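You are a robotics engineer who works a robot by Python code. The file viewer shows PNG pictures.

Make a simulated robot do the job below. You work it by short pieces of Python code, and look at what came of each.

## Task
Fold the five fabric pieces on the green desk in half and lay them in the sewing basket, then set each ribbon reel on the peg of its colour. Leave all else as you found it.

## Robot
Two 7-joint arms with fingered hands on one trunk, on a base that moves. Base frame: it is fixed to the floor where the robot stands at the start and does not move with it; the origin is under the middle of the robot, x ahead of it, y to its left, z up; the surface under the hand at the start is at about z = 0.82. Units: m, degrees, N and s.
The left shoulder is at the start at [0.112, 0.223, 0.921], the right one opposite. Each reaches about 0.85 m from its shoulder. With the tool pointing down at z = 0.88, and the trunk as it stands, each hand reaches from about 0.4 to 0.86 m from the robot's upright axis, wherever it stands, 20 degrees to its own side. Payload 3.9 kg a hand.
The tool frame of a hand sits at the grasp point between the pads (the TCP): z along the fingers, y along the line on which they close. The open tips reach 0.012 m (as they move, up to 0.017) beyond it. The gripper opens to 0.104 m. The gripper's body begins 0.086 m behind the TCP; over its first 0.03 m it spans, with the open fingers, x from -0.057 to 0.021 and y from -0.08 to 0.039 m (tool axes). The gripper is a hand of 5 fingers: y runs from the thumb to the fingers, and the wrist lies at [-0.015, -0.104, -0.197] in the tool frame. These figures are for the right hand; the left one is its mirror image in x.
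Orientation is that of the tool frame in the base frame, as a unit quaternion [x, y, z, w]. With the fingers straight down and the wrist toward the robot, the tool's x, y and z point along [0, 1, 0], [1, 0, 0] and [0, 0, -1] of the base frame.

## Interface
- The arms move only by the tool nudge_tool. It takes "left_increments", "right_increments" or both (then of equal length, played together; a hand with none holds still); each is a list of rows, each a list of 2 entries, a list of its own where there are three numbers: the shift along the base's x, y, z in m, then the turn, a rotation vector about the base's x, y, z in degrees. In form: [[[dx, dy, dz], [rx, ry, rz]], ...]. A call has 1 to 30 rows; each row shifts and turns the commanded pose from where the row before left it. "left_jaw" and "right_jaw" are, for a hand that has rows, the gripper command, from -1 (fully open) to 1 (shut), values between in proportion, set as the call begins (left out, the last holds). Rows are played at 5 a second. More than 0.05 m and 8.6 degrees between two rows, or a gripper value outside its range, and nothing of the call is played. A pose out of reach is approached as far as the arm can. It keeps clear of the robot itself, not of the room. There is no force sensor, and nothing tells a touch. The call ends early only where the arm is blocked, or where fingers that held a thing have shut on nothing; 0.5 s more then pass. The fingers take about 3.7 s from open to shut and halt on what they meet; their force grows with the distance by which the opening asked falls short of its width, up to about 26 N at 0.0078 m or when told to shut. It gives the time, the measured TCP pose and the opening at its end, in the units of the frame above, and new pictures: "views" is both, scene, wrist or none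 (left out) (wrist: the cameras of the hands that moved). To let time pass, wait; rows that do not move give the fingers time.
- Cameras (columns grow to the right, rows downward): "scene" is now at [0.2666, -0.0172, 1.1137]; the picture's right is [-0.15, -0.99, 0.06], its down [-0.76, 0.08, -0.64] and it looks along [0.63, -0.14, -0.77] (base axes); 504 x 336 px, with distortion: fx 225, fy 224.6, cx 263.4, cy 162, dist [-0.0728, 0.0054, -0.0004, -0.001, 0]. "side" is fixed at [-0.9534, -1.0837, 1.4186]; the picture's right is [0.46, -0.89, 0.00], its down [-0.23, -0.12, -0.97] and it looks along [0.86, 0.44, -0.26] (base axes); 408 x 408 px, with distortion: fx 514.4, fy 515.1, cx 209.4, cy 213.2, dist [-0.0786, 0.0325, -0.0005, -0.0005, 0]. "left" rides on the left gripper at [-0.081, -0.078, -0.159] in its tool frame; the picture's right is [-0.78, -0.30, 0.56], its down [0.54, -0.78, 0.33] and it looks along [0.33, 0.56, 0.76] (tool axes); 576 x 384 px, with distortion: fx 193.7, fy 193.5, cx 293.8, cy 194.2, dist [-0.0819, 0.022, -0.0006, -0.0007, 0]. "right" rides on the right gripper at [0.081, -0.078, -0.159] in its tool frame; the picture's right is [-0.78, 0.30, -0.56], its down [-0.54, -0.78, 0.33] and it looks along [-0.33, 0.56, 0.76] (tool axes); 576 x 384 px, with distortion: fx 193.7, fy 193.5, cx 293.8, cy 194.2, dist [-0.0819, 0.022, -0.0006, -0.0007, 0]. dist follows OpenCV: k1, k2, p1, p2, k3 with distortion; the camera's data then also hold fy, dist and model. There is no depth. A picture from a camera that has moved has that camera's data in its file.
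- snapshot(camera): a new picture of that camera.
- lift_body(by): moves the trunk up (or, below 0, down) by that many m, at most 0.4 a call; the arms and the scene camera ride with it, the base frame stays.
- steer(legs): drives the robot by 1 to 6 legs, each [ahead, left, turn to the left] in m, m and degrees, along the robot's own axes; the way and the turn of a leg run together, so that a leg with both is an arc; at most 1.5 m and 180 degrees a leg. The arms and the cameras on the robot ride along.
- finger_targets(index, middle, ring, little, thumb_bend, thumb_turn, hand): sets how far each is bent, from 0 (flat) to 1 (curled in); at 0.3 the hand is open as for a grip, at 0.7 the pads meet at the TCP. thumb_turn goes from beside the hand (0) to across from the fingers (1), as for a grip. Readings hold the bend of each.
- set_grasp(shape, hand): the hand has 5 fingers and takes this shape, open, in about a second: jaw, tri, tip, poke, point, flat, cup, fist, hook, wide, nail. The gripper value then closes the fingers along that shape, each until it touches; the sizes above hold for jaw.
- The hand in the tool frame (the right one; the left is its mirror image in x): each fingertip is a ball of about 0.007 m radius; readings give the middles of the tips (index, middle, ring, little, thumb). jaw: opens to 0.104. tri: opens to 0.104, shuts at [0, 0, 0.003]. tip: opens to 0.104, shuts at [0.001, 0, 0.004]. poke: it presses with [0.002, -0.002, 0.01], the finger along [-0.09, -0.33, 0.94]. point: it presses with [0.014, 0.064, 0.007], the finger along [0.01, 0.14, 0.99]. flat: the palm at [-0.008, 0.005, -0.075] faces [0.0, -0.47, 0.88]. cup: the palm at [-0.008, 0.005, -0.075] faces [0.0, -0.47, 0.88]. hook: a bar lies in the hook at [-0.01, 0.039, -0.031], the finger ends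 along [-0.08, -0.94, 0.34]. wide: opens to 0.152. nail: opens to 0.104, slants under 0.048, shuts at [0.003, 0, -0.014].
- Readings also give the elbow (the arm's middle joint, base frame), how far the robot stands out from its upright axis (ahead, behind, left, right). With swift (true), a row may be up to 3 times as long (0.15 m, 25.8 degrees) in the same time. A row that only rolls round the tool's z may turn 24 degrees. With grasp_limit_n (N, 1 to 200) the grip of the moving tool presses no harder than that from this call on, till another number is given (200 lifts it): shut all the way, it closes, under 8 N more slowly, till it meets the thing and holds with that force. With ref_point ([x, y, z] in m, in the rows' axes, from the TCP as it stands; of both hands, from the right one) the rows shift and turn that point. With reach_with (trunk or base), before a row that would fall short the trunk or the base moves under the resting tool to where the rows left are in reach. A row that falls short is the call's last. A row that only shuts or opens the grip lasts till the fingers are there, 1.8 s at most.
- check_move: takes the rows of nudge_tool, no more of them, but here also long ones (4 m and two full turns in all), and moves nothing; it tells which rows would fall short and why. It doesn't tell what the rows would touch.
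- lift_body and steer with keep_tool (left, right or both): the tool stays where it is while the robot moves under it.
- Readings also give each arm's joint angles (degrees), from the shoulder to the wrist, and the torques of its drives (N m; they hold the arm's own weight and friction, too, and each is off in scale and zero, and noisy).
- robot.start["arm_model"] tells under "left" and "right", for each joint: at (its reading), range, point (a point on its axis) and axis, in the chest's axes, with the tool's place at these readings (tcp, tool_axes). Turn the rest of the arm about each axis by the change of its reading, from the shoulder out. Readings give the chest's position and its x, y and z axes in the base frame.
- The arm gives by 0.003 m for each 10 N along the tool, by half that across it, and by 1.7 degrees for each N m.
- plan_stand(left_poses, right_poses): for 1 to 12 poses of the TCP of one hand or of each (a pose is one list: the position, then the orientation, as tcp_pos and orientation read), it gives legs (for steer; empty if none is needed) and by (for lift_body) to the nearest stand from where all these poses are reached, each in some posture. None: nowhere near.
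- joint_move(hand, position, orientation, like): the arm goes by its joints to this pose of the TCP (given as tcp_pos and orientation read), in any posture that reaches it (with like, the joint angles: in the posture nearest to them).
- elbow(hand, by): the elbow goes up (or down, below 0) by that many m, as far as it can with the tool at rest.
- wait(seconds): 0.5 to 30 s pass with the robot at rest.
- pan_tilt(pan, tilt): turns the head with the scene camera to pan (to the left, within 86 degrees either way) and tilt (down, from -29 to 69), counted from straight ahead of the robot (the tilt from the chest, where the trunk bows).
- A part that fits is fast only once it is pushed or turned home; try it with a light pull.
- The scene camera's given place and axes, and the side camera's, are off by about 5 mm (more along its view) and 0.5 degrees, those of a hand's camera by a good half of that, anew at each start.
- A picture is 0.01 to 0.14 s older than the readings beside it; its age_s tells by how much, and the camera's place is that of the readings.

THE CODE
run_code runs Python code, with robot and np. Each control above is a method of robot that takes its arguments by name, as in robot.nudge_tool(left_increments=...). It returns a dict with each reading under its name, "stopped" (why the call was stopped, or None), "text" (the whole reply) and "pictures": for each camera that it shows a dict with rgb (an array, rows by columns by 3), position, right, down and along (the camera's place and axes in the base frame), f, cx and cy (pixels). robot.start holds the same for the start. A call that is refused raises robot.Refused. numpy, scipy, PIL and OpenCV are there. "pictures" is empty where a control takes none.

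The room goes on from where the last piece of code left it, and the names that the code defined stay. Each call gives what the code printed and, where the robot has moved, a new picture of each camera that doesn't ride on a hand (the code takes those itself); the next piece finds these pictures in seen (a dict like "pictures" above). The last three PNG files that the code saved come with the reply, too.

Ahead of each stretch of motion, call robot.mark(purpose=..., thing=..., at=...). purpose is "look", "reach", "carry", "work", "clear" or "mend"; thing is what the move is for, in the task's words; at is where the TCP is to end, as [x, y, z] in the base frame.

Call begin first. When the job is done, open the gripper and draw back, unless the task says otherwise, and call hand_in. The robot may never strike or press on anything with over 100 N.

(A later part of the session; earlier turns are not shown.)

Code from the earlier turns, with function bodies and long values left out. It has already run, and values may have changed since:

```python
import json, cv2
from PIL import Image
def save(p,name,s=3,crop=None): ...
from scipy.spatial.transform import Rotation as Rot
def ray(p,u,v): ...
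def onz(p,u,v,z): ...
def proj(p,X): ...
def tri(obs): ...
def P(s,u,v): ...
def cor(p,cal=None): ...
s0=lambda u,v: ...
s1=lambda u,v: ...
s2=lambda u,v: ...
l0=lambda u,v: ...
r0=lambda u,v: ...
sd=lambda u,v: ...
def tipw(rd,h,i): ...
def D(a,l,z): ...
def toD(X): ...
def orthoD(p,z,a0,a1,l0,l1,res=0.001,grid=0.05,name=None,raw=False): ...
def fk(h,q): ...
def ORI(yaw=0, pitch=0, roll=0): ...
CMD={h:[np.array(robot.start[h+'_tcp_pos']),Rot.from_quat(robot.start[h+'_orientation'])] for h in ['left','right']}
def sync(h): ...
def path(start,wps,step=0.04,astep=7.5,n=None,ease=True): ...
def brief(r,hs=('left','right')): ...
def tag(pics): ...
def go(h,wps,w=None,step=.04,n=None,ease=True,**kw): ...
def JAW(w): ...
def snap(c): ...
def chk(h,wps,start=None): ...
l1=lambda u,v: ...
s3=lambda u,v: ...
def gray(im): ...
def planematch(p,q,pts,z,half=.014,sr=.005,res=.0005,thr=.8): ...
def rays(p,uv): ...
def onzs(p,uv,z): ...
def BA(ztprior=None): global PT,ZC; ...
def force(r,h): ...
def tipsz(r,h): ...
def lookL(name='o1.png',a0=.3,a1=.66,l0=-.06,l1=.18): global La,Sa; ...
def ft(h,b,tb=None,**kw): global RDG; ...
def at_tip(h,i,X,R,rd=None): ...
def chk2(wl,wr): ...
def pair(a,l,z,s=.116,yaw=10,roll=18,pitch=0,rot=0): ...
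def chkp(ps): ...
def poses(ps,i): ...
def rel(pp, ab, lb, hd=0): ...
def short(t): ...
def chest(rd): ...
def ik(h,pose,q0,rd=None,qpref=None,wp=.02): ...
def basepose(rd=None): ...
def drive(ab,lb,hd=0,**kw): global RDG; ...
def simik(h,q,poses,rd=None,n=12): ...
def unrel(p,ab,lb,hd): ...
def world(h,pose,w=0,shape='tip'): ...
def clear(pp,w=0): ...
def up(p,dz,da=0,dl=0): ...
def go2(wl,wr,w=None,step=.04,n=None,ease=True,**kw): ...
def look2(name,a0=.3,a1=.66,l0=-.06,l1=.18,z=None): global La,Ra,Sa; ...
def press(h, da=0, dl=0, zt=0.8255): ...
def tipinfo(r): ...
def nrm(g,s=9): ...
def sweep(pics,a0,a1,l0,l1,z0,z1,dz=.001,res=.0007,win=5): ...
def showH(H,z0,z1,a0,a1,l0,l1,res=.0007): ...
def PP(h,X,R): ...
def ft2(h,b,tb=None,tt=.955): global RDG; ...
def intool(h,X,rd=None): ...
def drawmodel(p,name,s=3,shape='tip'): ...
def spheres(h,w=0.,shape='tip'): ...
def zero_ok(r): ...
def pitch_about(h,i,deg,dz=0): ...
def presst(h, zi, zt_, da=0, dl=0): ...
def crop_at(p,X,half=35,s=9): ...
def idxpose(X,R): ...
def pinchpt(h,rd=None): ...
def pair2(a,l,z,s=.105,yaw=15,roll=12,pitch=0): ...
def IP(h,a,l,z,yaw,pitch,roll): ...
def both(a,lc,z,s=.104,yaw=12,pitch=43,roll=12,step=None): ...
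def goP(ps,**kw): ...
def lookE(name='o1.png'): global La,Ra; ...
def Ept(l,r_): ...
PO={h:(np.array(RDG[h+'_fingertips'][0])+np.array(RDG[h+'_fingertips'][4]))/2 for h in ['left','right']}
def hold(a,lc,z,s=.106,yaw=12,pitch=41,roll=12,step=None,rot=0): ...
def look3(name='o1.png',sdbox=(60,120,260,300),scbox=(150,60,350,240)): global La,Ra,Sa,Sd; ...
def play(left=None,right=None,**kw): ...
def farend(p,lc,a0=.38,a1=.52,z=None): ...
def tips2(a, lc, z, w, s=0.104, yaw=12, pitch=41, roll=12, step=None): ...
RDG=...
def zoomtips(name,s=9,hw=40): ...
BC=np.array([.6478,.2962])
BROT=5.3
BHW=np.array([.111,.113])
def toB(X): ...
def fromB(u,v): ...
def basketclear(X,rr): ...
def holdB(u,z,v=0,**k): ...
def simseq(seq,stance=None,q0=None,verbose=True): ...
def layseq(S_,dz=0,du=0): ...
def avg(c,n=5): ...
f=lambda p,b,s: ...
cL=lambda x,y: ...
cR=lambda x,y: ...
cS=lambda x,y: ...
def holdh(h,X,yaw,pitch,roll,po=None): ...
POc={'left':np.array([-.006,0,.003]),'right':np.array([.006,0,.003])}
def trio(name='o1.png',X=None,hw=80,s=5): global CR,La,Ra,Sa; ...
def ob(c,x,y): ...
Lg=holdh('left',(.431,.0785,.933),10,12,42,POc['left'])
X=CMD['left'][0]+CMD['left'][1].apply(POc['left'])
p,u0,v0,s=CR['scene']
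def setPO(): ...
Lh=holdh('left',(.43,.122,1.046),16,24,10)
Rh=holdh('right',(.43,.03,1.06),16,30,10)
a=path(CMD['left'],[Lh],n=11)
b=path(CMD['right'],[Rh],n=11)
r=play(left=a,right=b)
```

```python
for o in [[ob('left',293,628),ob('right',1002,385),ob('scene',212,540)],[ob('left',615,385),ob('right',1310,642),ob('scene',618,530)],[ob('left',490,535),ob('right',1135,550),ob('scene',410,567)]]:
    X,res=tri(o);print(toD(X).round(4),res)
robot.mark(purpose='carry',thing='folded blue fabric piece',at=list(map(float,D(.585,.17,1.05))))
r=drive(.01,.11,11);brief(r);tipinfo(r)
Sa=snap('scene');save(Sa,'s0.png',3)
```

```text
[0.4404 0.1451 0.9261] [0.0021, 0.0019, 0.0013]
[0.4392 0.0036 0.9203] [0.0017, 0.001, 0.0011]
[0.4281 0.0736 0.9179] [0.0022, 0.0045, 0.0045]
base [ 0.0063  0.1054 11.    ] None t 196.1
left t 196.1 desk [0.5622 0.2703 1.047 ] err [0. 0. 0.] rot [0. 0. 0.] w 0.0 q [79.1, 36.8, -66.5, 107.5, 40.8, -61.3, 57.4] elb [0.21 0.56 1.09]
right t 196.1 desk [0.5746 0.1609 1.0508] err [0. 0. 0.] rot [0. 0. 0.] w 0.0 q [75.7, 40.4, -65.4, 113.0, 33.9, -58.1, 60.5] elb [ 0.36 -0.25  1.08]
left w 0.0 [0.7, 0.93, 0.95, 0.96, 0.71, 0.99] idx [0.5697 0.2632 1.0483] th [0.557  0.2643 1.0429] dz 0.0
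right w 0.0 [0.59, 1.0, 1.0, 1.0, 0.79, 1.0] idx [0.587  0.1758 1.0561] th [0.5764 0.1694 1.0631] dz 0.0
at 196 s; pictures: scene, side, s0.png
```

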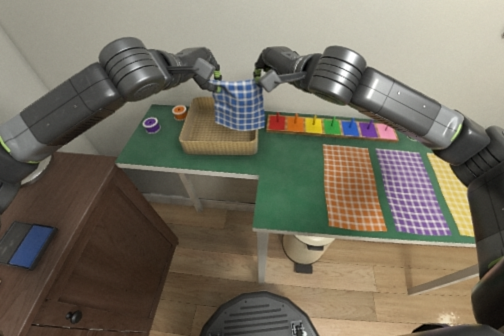

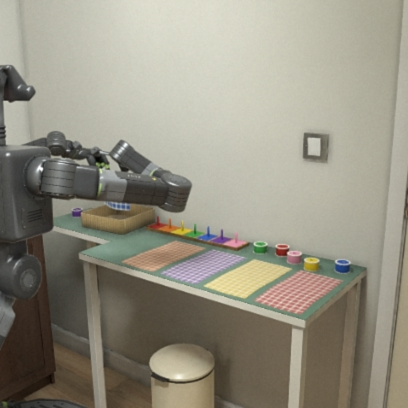

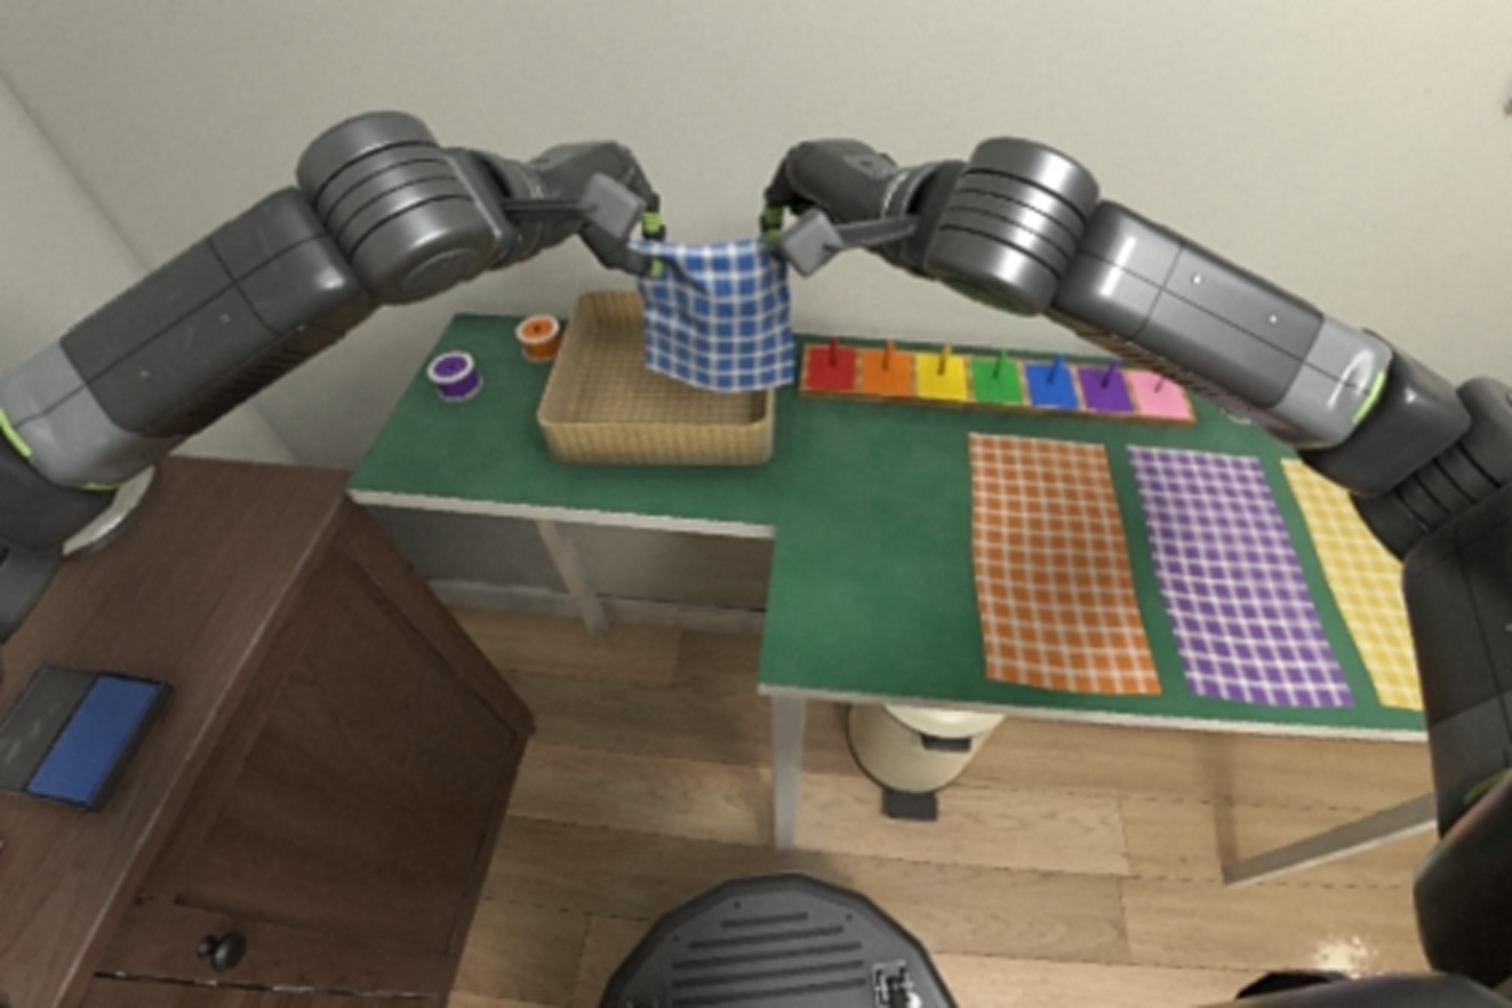

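```python
def drawB(p,name,s=6,hw=60):
    im=cv2.resize(p['rgb'],None,fx=s,fy=s,interpolation=cv2.INTER_CUBIC)
    pts=np.array([D(*fromB(su*BHW[0],sv*BHW[1]),.881) for su,sv in [(1,1),(1,-1),(-1,-1),(-1,1)]])
    ee=np.concatenate([np.linspace(pts[i],pts[(i+1)%4],10) for i in range(4)])
    cv2.polylines(im,[((proj(cor(p),ee)+.5)*s).astype(np.int32)],True,(255,0,0),1)
    u,v=proj(cor(p),D(*BC,.86));u=int(u);v=int(v)
    Image.fromarray(im[max(0,v-hw)*s:(v+hw)*s,max(0,u-hw)*s:(u+hw)*s]).save(name)
drawB(avg('scene',3),'o1.png',9,55);drawB(avg('right',3),'o2.png',6,85)
def lay1(u,z,th,yaw,pitch,roll,s,dep=(0,0),v=0,step=.02):
    o=[]
    for h,sg,d in [('left',1,dep[0]),('right',-1,dep[1])]:
        a,l=fromB(u+d*np.sin(np.radians(th)),v+sg*s/2);R=Rot.from_euler('z',BROT,degrees=True)*ORI(-sg*yaw,pitch,-sg*roll)
        o.append((D(a,l,z-d*np.cos(np.radians(th)))-R.apply(PO[h]),R,step))
    return tuple(o)
def layseq(s,dep,dz=0,du=0,v=0):
    K=[(.04,1.05,0,17,28,9,.035),(.062,1.0,0,18,28,9,.025),(.06,.962,5,19,27,8,.015),(.038,.932,20,21,22,7,.015),(.0,.897,40,23,14,6,.015),(-.03,.876,55,24,8,5.5,.012),(-.047,.866,62,25,5,5,.01)]
    return [lay1(u+du,z+(dz if z<1.02 else dz*.3),th,y,p,r_,s,dep,v,st) for u,z,th,y,p,r_,st in K]
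seq=layseq(.092,(.014,0));simseq(seq);print(toD(RDG['left_elbow']))
```

```text
l q[82, 32, -68, 72, 67, -36, 18] e0.000 el[0.24, 0.54, 1.1] lamp0.20 r q[81, 19, -69, 78, 32, -52, 55] e0.000 el[0.4, -0.13, 1.09] | hands 0.057 (23, 23) basket L 0.155(0) R 0.158(0) low 1.031 wall 0.047
 l q[78, 28, -69, 62, 73, -31, 7] e0.000 el[0.25, 0.52, 1.08] lamp0.21 r q[78, 17, -70, 71, 31, -44, 53] e0.000 el[0.39, -0.12, 1.07] | hands 0.063 (23, 23) basket L 0.106(0) R 0.112(0) low 0.981 wall 0.024
 l q[76, 27, -70, 60, 74, -28, 4] e0.000 el[0.25, 0.52, 1.07] lamp0.22 r q[75, 17, -71, 69, 29, -41, 53] e0.000 el[0.39, -0.12, 1.06] | hands 0.062 (23, 23) basket L 0.074(5) R 0.081(0) low 0.944 wall 0.026
 l q[75, 28, -71, 61, 75, -32, 3] e0.000 el[0.24, 0.52, 1.06] lamp0.22 r q[74, 18, -73, 71, 33, -44, 51] e0.000 el[0.39, -0.12, 1.05] | hands 0.061 (23, 23) basket L 0.059(1) R 0.059(1) low 0.916 wall 0.044
 l q[75, 29, -74, 66, 73, -38, 6] e0.000 el[0.24, 0.53, 1.06] lamp0.21 r q[73, 19, -75, 75, 39, -50, 49] e0.000 el[0.38, -0.13, 1.05] | hands 0.052 (23, 23) basket L 0.034(14) R 0.035(12) low 0.887 wall 0.075
 l q[75, 31, -76, 69, 73, -43, 9] e0.000 el[0.23, 0.54, 1.06] lamp0.21 r q[73, 19, -77, 78, 43, -55, 48] e0.000 el[0.38, -0.13, 1.05] | hands 0.042 (23, 23) basket L 0.019(14) R 0.019(14) low 0.871 wall 0.096
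 l q[75, 31, -77, 71, 72, -46, 10] e0.000 el[0.23, 0.54, 1.06] lamp0.21 r q[73, 19, -77, 79, 44, -57, 48] e0.000 el[0.38, -0.13, 1.05] | hands 0.037 (23, 23) basket L 0.013(14) R 0.012(14) low 0.863 wall 0.108
[0.2148 0.5626 1.092 ]
at 197 s; pictures: o1.png, o2.png
```

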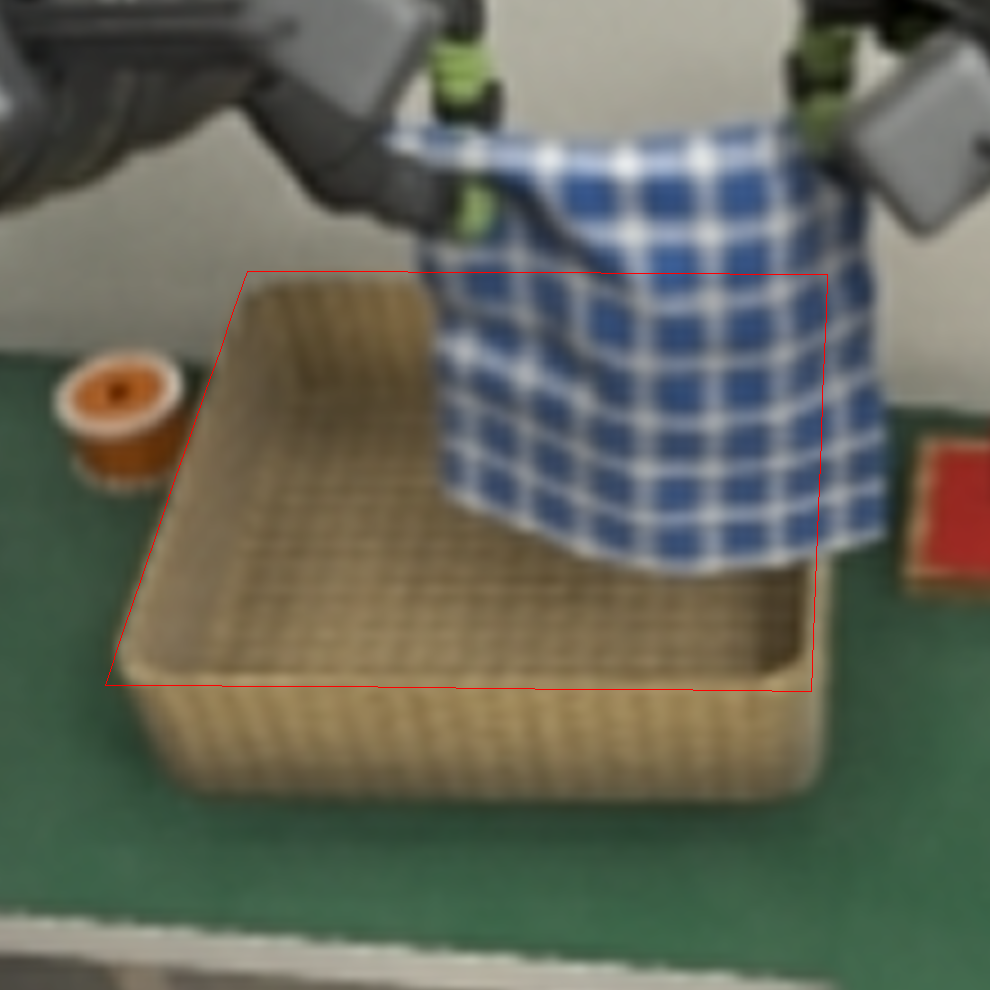

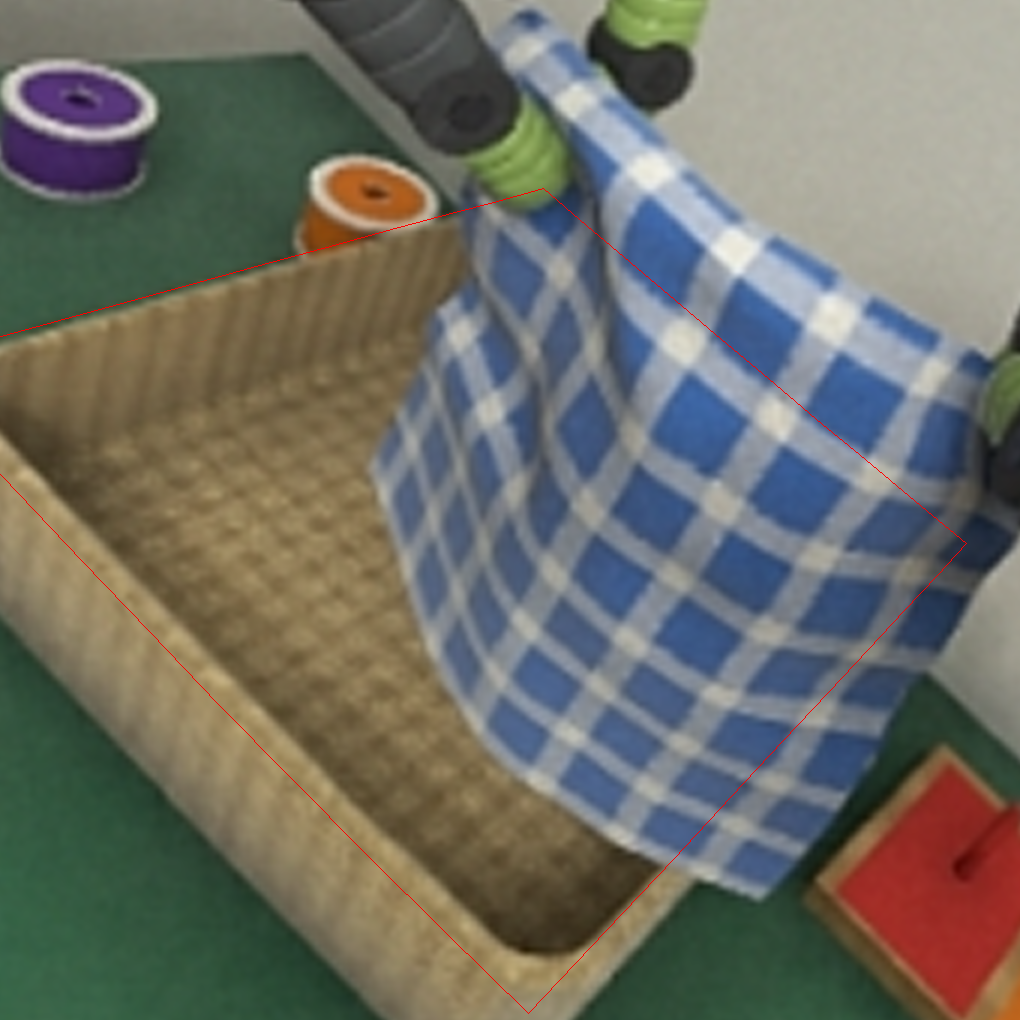

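```python
BC=fromB(.002,-.002);seq=layseq(.092,(.014,0))
robot.mark(purpose='carry',thing='folded blue fabric piece',at=list(map(float,seq[-1][1][0])))
r=goP(seq[:3]);tipinfo(r)
trio('o1.png',(*fromB(.04,0),.88),hw=100,s=4)
```

```text
left t 199.9 desk [0.7062 0.3531 0.9481] err [ 0.0007  0.0001 -0.0008] rot [ 0.1 -0.2  0. ] w 0.0 q [75.2, 26.7, -68.4, 60.7, 72.3, -28.5, 4.5] elb [0.25 0.52 1.06]
right t 199.9 desk [0.7058 0.2427 0.9537] err [ 0.0001  0.0001 -0.0003] rot [ 0.2 -0.3  0.3] w 0.0 q [74.7, 17.3, -71.1, 70.0, 28.4, -41.4, 53.3] elb [ 0.39 -0.12  1.06]
left w 0.0 [0.7, 0.93, 0.95, 0.96, 0.71, 0.99] idx [0.7118 0.3451 0.95  ] th [0.7005 0.3479 0.9436] dz -0.0008
right w 0.0 [0.59, 1.0, 1.0, 1.0, 0.79, 1.0] idx [0.7193 0.2569 0.958 ] th [0.7085 0.2516 0.9655] dz -0.0003
at 200 s; pictures: scene, side, o1.png, o1s.png
```

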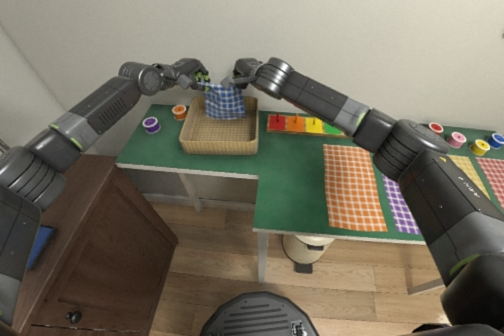

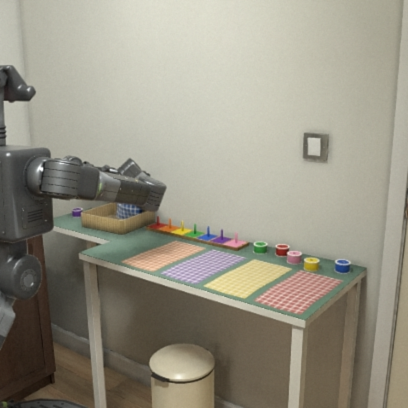

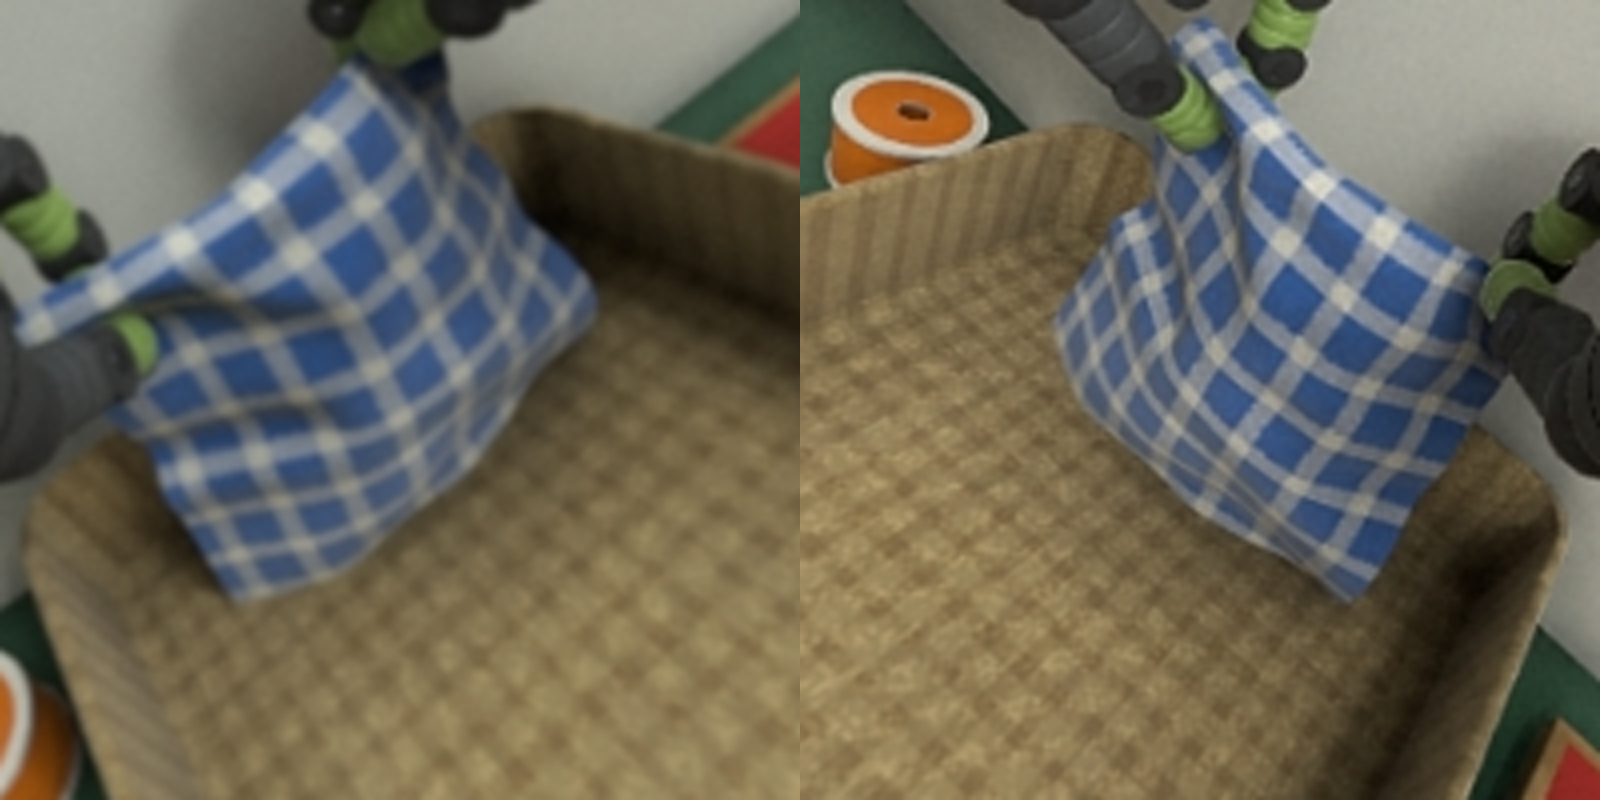

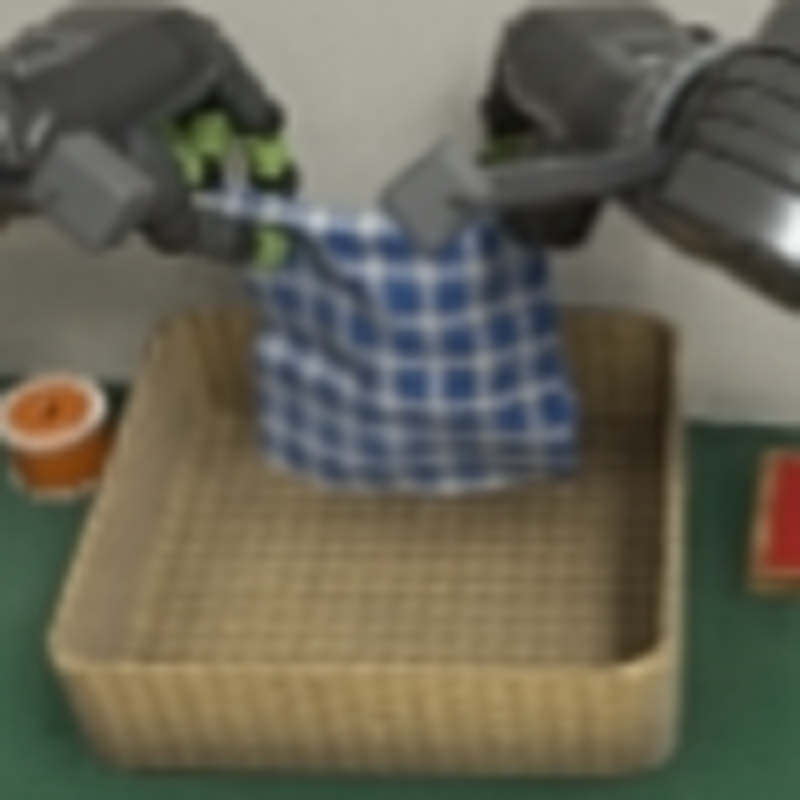

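```python
for o in [[ob('left',238,603),ob('right',1057,345),ob('scene',266,462)],[ob('left',597,318),ob('right',1352,602),ob('scene',578,472)]]:
    X,res=tri(o);X=toD(X);print(X.round(4),toB(X).round(4),res)
```

```text
[0.7077 0.3708 0.8242] [0.0645 0.0708] [0.0026, 0.0052, 0.0038]
[0.7031 0.2298 0.8407] [ 0.047  -0.0692] [0.0011, 0.0023, 0.0016]
at 200 s; pictures: none, as the robot has not moved
```

```python
for u,z in [(-.055,.868),(-.06,.872),(-.06,.877),(-.065,.88)]:
    for y,p in [(25,5),(25,0),(28,0),(30,-4)]:
        pp=lay1(u,z,55,y,p,5,.092,(.014,0));print(u,z,y,p,clear(pp,0),'|',clear(pp,.02).split('basket')[1])
```

```text
-0.055 0.868 25 5 hands 0.037 (23, 23) basket L 0.014(14) R 0.011(2) low 0.864 wall 0.115 |  L 0.014(14) R 0.009(1) low 0.863 wall 0.115
-0.055 0.868 25 0 hands 0.025 (23, 23) basket L 0.015(14) R 0.015(13) low 0.866 wall 0.109 |  L 0.015(14) R 0.009(1) low 0.866 wall 0.109
-0.055 0.868 28 0 hands 0.036 (23, 23) basket L 0.016(14) R 0.016(14) low 0.866 wall 0.107 |  L 0.016(14) R 0.011(1) low 0.866 wall 0.107
-0.055 0.868 30 -4 hands 0.032 (23, 23) basket L 0.017(14) R 0.017(14) low 0.867 wall 0.101 |  L 0.017(14) R 0.012(1) low 0.867 wall 0.101
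-0.06 0.872 25 5 hands 0.037 (23, 23) basket L 0.017(14) R 0.011(1) low 0.868 wall 0.120 |  L 0.017(14) R 0.004(1) low 0.867 wall 0.120
-0.06 0.872 25 0 hands 0.025 (23, 23) basket L 0.018(14) R 0.012(1) low 0.870 wall 0.114 |  L 0.018(14) R 0.005(1) low 0.870 wall 0.114
-0.06 0.872 28 0 hands 0.036 (23, 23) basket L 0.019(14) R 0.013(1) low 0.870 wall 0.112 |  L 0.019(14) R 0.006(1) low 0.870 wall 0.112
-0.06 0.872 30 -4 hands 0.032 (23, 23) basket L 0.020(14) R 0.015(1) low 0.871 wall 0.106 |  L 0.020(14) R 0.008(1) low 0.871 wall 0.106
-0.06 0.877 25 5 hands 0.037 (23, 23) basket L 0.021(14) R 0.012(1) low 0.873 wall 0.120 |  L 0.021(14) R 0.004(1) low 0.872 wall 0.120
-0.06 0.877 25 0 hands 0.025 (23, 23) basket L 0.022(14) R 0.013(1) low 0.875 wall 0.114 |  L 0.022(14) R 0.006(1) low 0.875 wall 0.114
-0.06 0.877 28 0 hands 0.036 (23, 23) basket L 0.023(14) R 0.014(1) low 0.875 wall 0.112 |  L 0.023(14) R 0.007(1) low 0.875 wall 0.112
-0.06 0.877 30 -4 hands 0.032 (23, 23) basket L 0.024(14) R 0.016(1) low 0.876 wall 0.106 |  L 0.024(14) R 0.010(1) low 0.876 wall 0.106
-0.065 0.88 25 5 hands 0.037 (23, 23) basket L 0.024(14) R 0.008(1) low 0.876 wall 0.125 |  L 0.021(1) R 0.001(1) low 0.875 wall 0.125
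-0.065 0.88 25 0 hands 0.025 (23, 23) basket L 0.025(14) R 0.010(1) low 0.878 wall 0.119 |  L 0.022(1) R 0.004(1) low 0.878 wall 0.119
-0.065 0.88 28 0 hands 0.036 (23, 23) basket L 0.025(14) R 0.011(1) low 0.878 wall 0.117 |  L 0.023(1) R 0.005(1) low 0.878 wall 0.117
-0.065 0.88 30 -4 hands 0.032 (23, 23) basket L 0.026(14) R 0.013(1) low 0.879 wall 0.111 |  L 0.025(1) R 0.008(1) low 0.879 wall 0.111
at 200 s; pictures: none, as the robot has not moved
```

```python
K=[(.036,.937,20,21,21,7,.015),(-.004,.903,40,24,12,6,.015),(-.038,.884,55,26.5,4,5.5,.012),(-.06,.876,60,28,0,5,.01)]
seq2=[lay1(u,z,th,y,p,r_,.092,(.014,0),0,st) for u,z,th,y,p,r_,st in K]
r=goP(seq2);zero_ok(r)
trio('o1.png',(*fromB(-.01,0),.85),hw=100,s=4)
```

```text
left t 206.5 desk [0.5988 0.3428 0.8708] err [ 0.0003  0.0003 -0.0005] rot [ 0.1 -0.1  0.1] w 0.0 q [76.7, 30.4, -76.6, 70.8, 76.1, -52.5, 6.2] elb [0.23 0.53 1.07]
right t 206.5 desk [0.5868 0.2295 0.874 ] err [ 0.0005  0.0004 -0.0008] rot [ 0.   0.2 -0.2] w 0.0 q [75.4, 18.7, -77.1, 78.7, 52.5, -61.1, 41.9] elb [ 0.39 -0.13  1.06]
at 207 s; pictures: scene, side, o1.png, o1s.png
```

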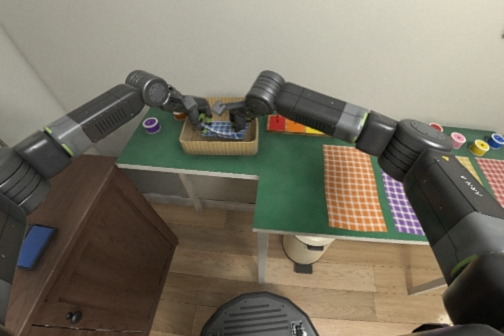

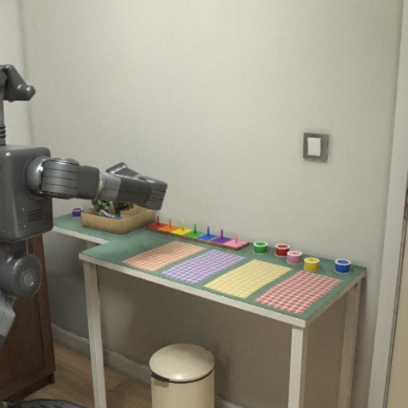

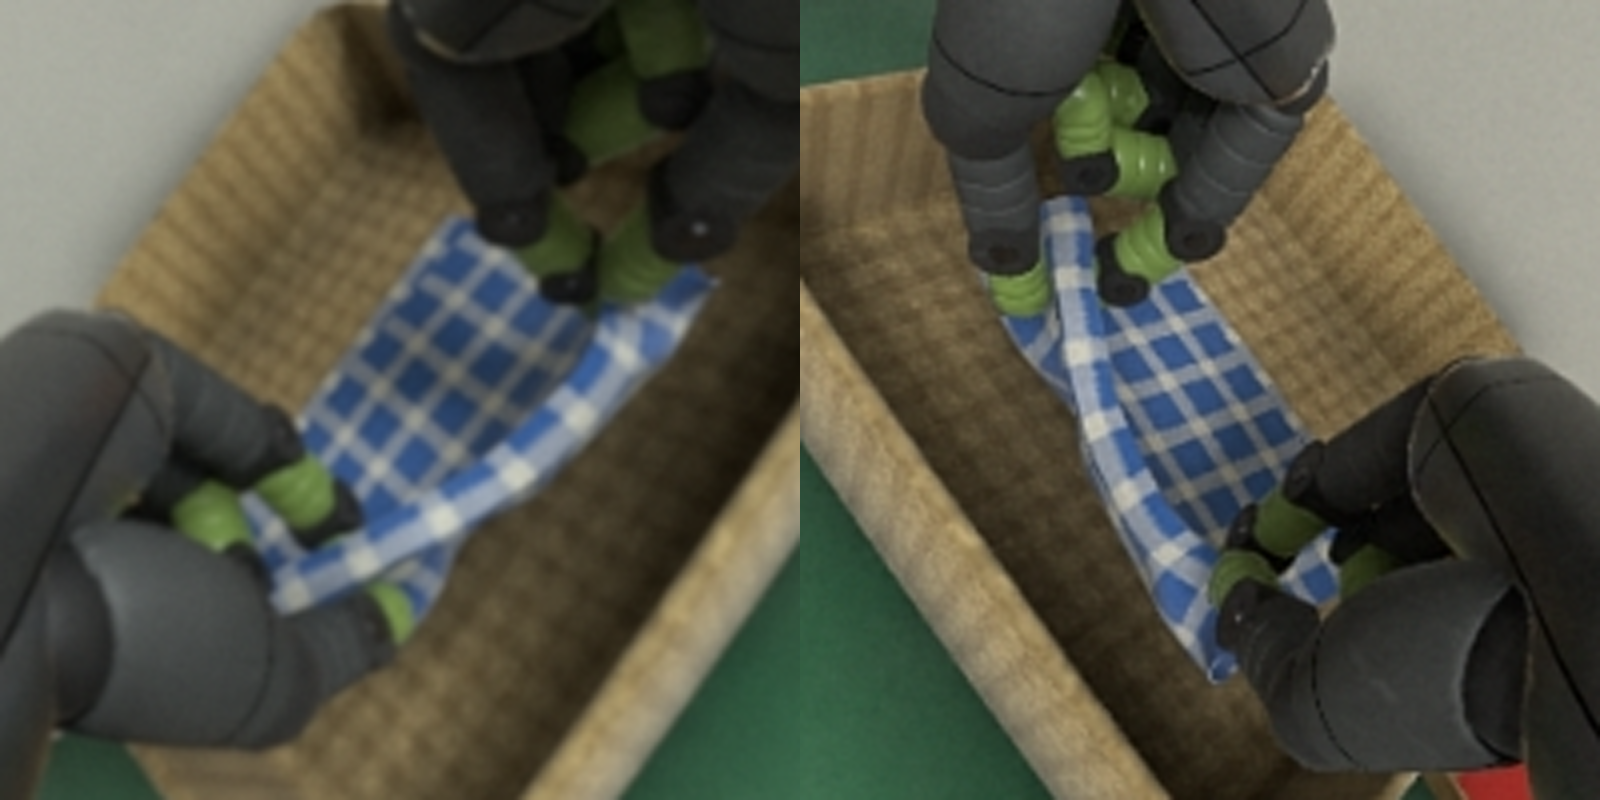

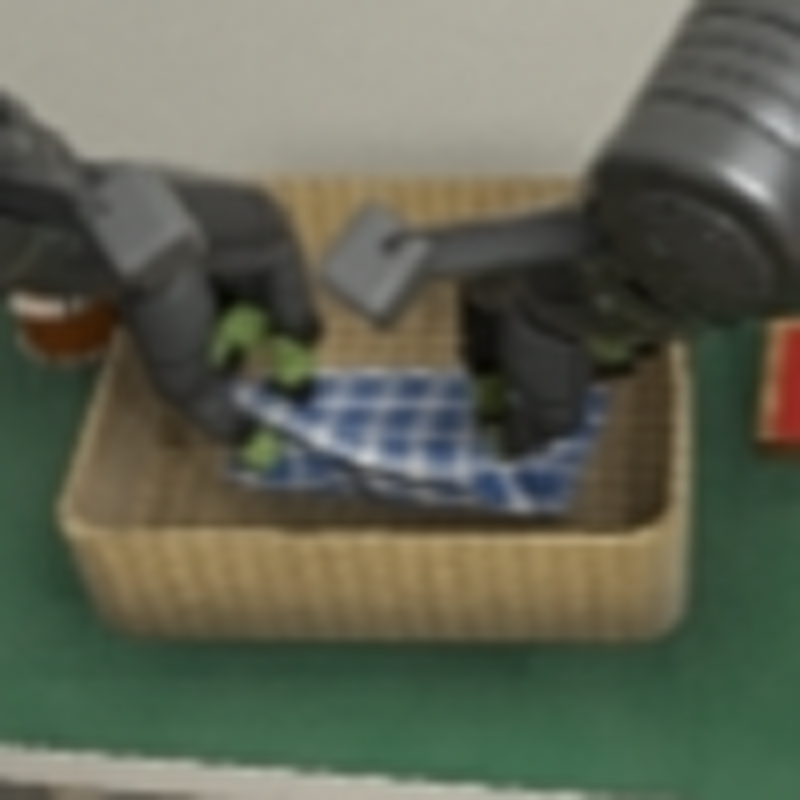

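```python
for nm,o in [('endR',[ob('left',447,218),ob('scene',610,385)]),('crL',[ob('left',278,608),ob('right',1050,203),ob('scene',232,392)]),('crR',[ob('left',718,283),ob('right',1215,682),ob('scene',572,510)]),('crM',[ob('left',515,470),ob('right',1130,490),ob('scene',400,470)])]:
    X,res=tri(o);X=toD(X);print(nm,X.round(4),toB(X).round(4),res)
for c,x,y in [('left',447,218),('left',305,415),('right',1185,268),('right',1310,440),('scene',400,368),('left',460,545),('right',1045,375),('scene',228,478),('scene',330,492)]:
    X=toD(onz(*ob(c,x,y),.826));print(c,toB(X).round(4))
```

```text
endR [0.7106 0.2229 0.8087] [ 0.0538 -0.0768] [0.0011, 0.0011]
crL [0.6034 0.3506 0.8861] [-0.0412  0.0603] [0.0009, 0.0006, 0.0009]
crR [0.5902 0.22   0.8496] [-0.0663 -0.0686] [0.0017, 0.0014, 0.001]
crM [0.5997 0.2857 0.8516] [-0.0508 -0.004 ] [0.0046, 0.0071, 0.004]
left [ 0.0398 -0.0694]
left [0.0393 0.0186]
right [0.0419 0.055 ]
right [ 0.041  -0.0274]
scene [0.0427 0.0138]
left [-0.0396  0.0242]
right [-0.0371  0.0387]
scene [-0.0261  0.0766]
scene [-0.0337  0.0331]
at 207 s; pictures: none, as the robot has not moved
```

```python
def inB(h,u,v,z,yaw,pitch,roll):
    sg=1 if h=='left' else -1;R=Rot.from_euler('z',BROT,degrees=True)*ORI(-sg*yaw,pitch,-sg*roll)
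    return (D(*fromB(u,v),z)-R.apply(PO[h]),R)
pp=(inB('left',-.062,.042,.861,28,0,5),inB('right',-.060,-.047,.868,28,0,5))
print(clear(pp,0),clear(pp,.02))
```

```text
hands 0.030 (23, 23) basket L 0.016(2) R 0.013(1) low 0.867 wall 0.117 hands 0.030 (23, 23) basket L 0.014(2) R 0.006(1) low 0.867 wall 0.117
at 207 s; pictures: none, as the robot has not moved
```

```python
r=goP([pp],n=2,ease=False,quiet=True);zero_ok(r)
robot.mark(purpose='clear',thing='folded blue fabric piece',at=list(map(float,up(pp[1],.008)[0])))
r=go2([up(pp[0],.006,.001)],[up(pp[1],.008,.003)],w=.022,n=5,ease=False);tipinfo(r);zero_ok(r)
trio('o1.png',(*fromB(-.02,0),.85),hw=100,s=4)
```

```text
left t 208.9 desk [0.5861 0.3374 0.8692] err [ 0.0002  0.0002 -0.0001] rot [ 0.1 -0.1  0.1] w 0.0241 q [76.0, 32.1, -76.8, 75.2, 74.0, -52.6, 9.5] elb [0.23 0.54 1.07]
right t 208.9 desk [0.5902 0.2282 0.8746] err [ 0.0008  0.     -0.0002] rot [-0.   0.1 -0.2] w 0.0214 q [75.4, 18.6, -76.8, 78.0, 52.8, -61.0, 41.1] elb [ 0.39 -0.13  1.06]
left w 0.0241 [0.61, 0.93, 0.95, 0.96, 0.6, 1.0] idx [0.6027 0.3304 0.8653] th [0.568  0.3447 0.8666] dz -0.0001
right w 0.0214 [0.61, 0.93, 0.95, 0.97, 0.62, 1.0] idx [0.6055 0.2381 0.8708] th [0.5749 0.2188 0.8718] dz -0.0002
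at 209 s; pictures: scene, side, o1.png, o1s.png
```

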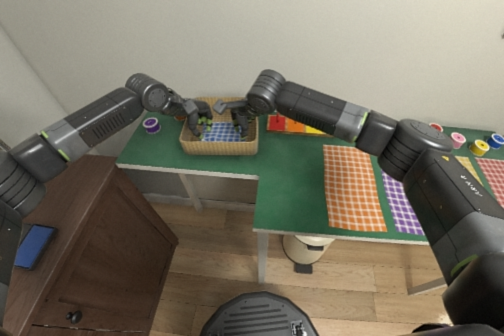

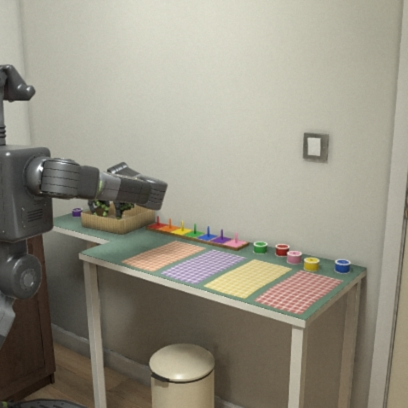

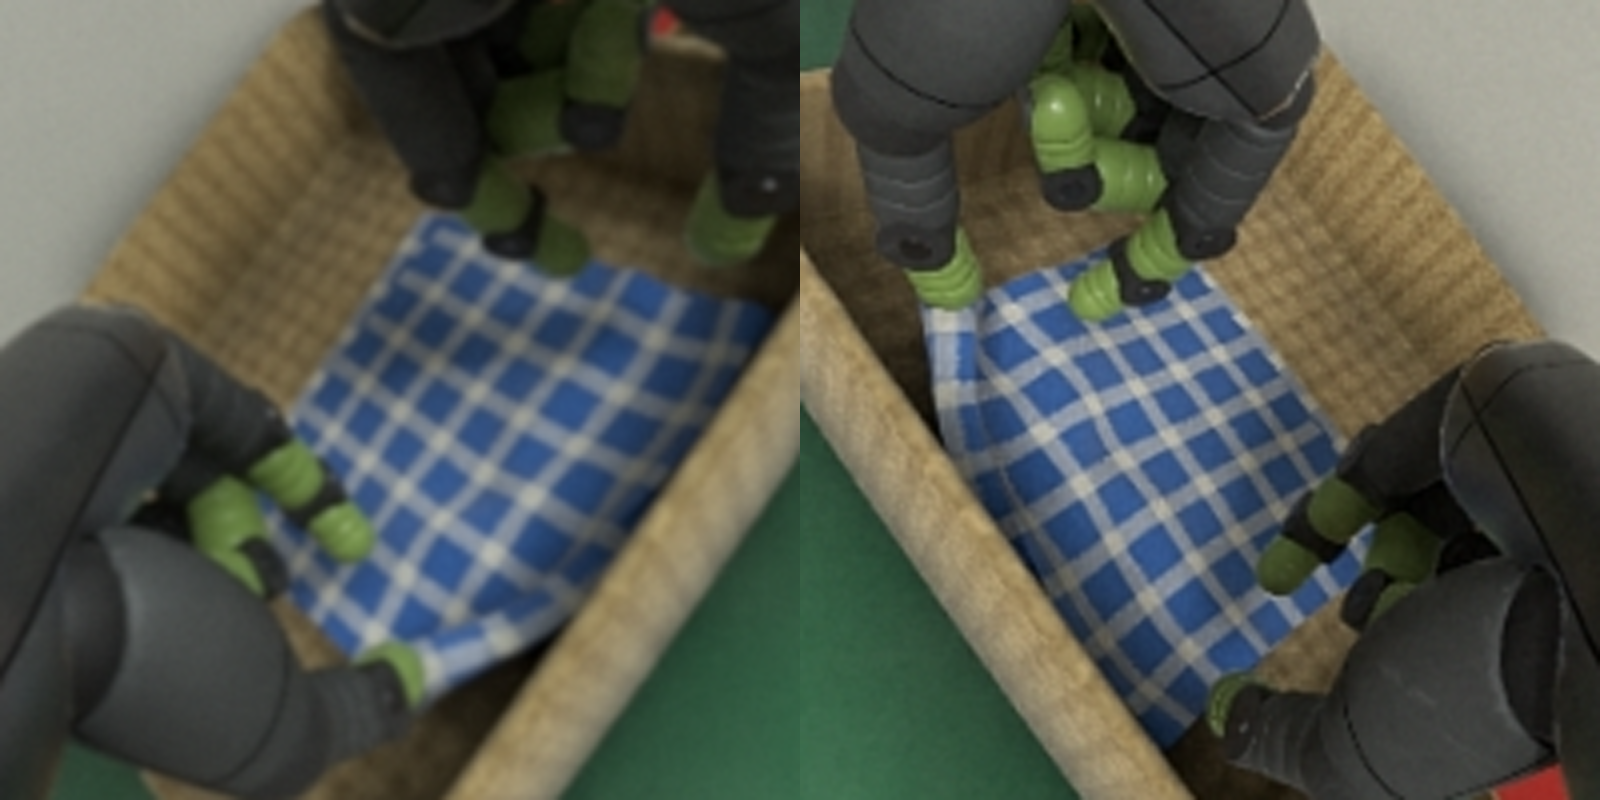

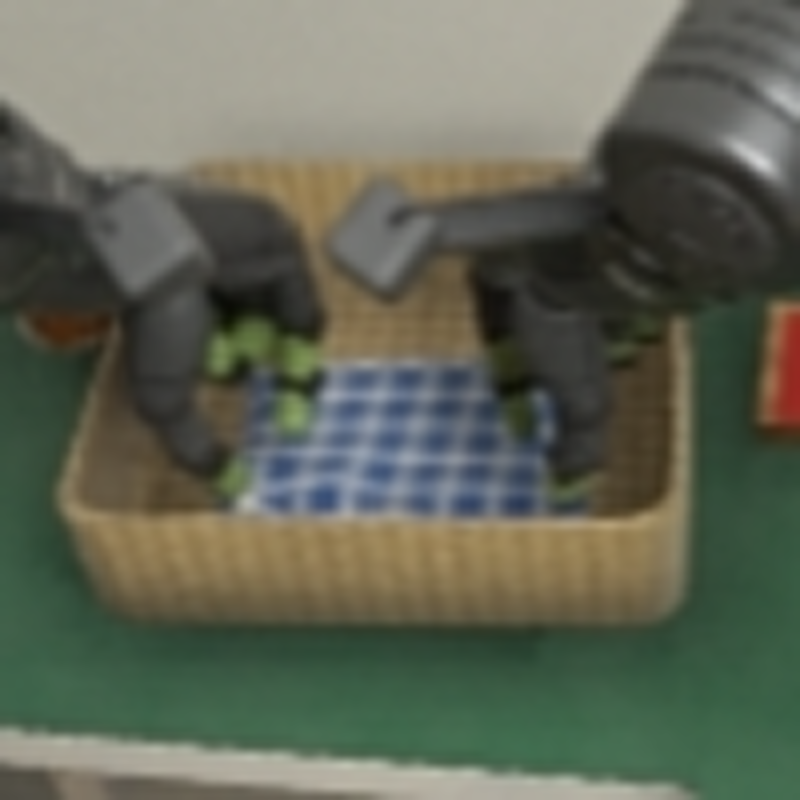

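```python
PO['left']=np.array([-.006,0,.003]);PO['right']=np.array([.006,0,.003])
w1=(inB('left',-.052,.044,.895,27,2,5)+(.015,),inB('right',-.054,-.047,.90,27,2,5)+(.015,))
w2=(inB('left',-.06,.03,.97,21,18,8),inB('right',-.06,-.075,.97,21,18,8))
print(clear(w1[:2] if False else tuple(p[:2] for p in w1),.022),clear(w2,.022))
robot.mark(purpose='clear',thing='folded blue fabric piece',at=list(map(float,w2[1][0])))
r=goP([w1,w2],step=.03)
trio('o1.png',(*fromB(-.02,0),.83),hw=80,s=5)
```

```text
hands 0.025 (23, 23) basket L 0.035(1) R 0.035(0) low 0.900 wall 0.102 hands 0.066 (23, 23) basket L 0.082(0) R 0.081(0) low 0.967 wall 0.123
left t 210.7 desk [0.5897 0.3256 0.9718] err [ 0.0013  0.0004 -0.0002] rot [ 0.2 -0.1  0.3] w 0.0241 q [77.2, 40.6, -71.7, 92.7, 60.3, -44.9, 30.5] elb [0.2  0.58 1.09]
right t 210.7 desk [0.6006 0.2087 0.9712] err [ 0.0012  0.0003 -0.0008] rot [-0.   0.1 -0. ] w 0.0214 q [76.2, 28.1, -71.9, 96.4, 36.7, -60.3, 58.0] elb [ 0.38 -0.18  1.07]
at 211 s; pictures: scene, side, o1.png, o1s.png
```

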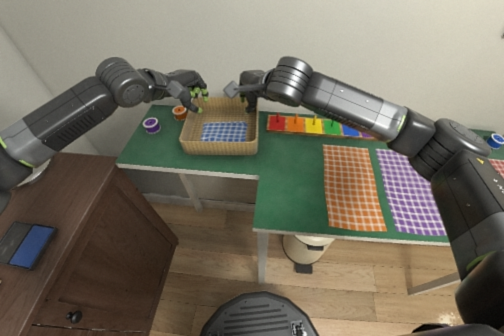

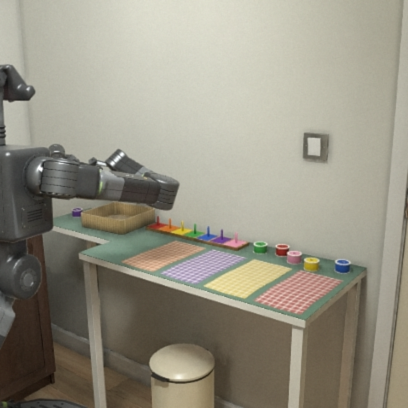

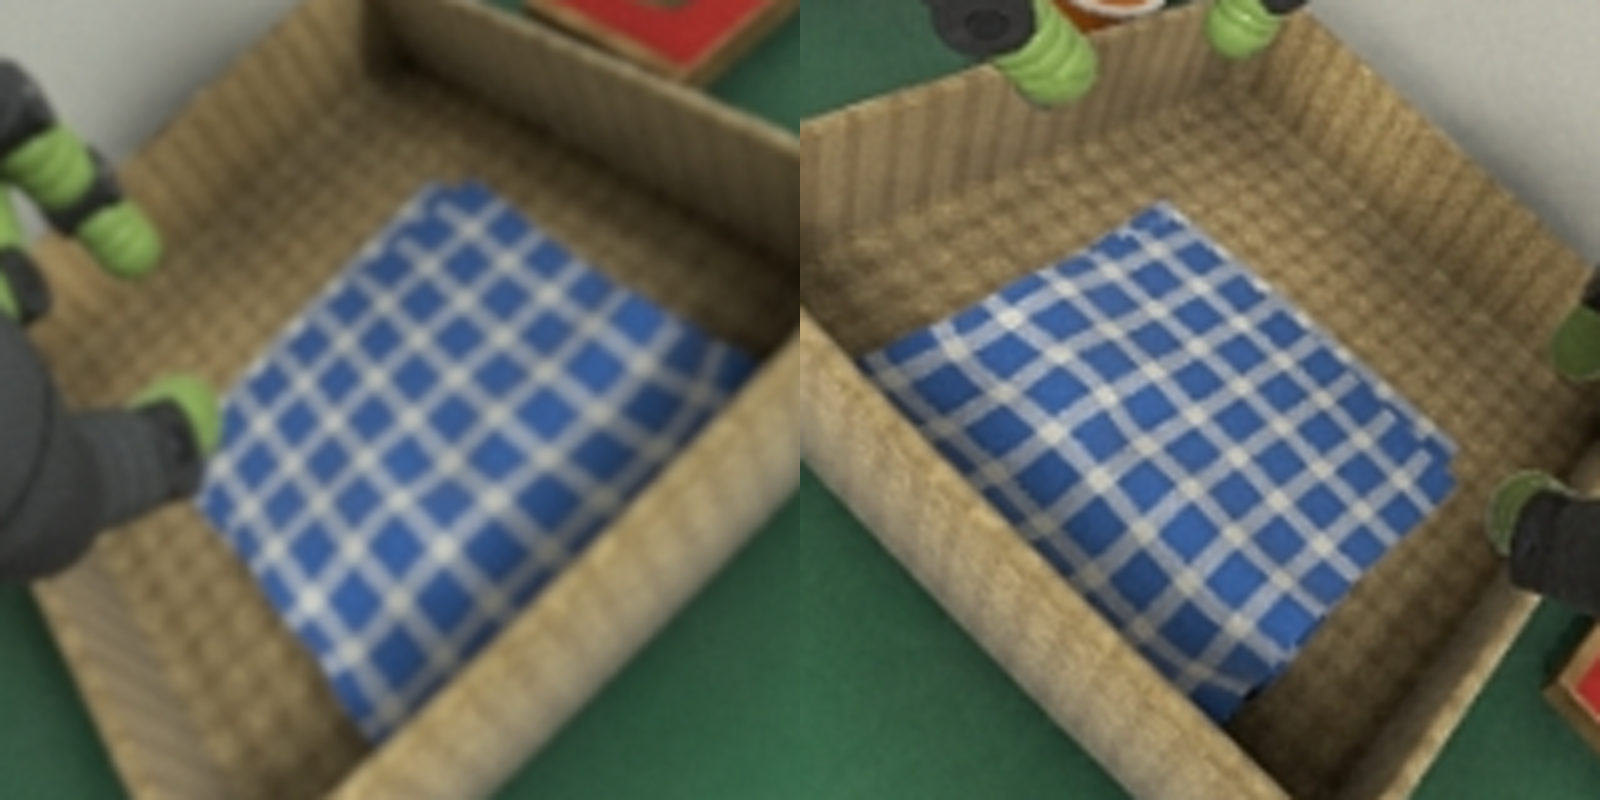

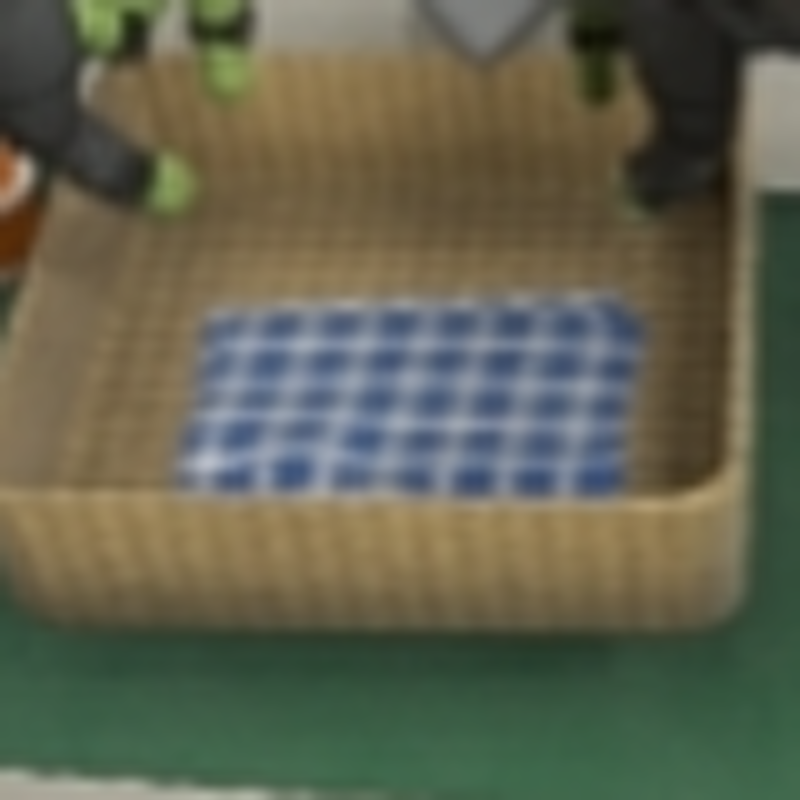

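```python
robot.mark(purpose='reach',thing='orange fabric piece',at=list(map(float,both(.366,-.106,.8252,pitch=41)[1][0])))
r=drive(-.18,-.106,0)
def shape(h,tb=.27,ix=.68):
    global RDG
    r=robot.finger_targets(index=ix,middle=1,ring=1,little=1,thumb_bend=tb,thumb_turn=.955,hand=h);RDG=r
    if r['stopped']:print(r['stopped'])
    return r
shape('left');r=shape('right');tipinfo(r);print(r['left_fingertips'],r['right_fingertips'])
Sa=avg('scene',3);La=avg('left',3);Ra=avg('right',3)
save(Sa,'s0.png',3)
Image.fromarray(np.hstack([orthoD(p,ZC,.29,.65,-.21,0,.0004,.02) for p in (La,Sa,Ra)])).save('o1.png')
```

```text
base [-0.1838 -0.1076  0.    ] None t 213.1
left w 0.0571 [0.68, 1.0, 1.0, 1.0, 0.33, 0.93] idx [ 0.4374 -0.0134  0.9719] th [0.3752 0.0165 0.9527] dz -0.0007
right w 0.0558 [0.67, 1.0, 1.0, 1.0, 0.29, 0.93] idx [ 0.4278 -0.1104  0.972 ] th [ 0.3609 -0.1293  0.9531] dz -0.0004
[[-0.0055, 0.009, 0.0039], [0.01, -0.0069, -0.0567], [0.025, -0.01, -0.0625], [0.0372, -0.0094, -0.0672], [-0.007, -0.0625, 0.0011]] [[0.0064, 0.0101, 0.0041], [-0.0101, -0.0065, -0.0571], [-0.0249, -0.0107, -0.0617], [-0.036, -0.0092, -0.0668], [0.0063, -0.0618, 0.0007]]
at 215 s; pictures: scene, side, s0.png, o1.png
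```

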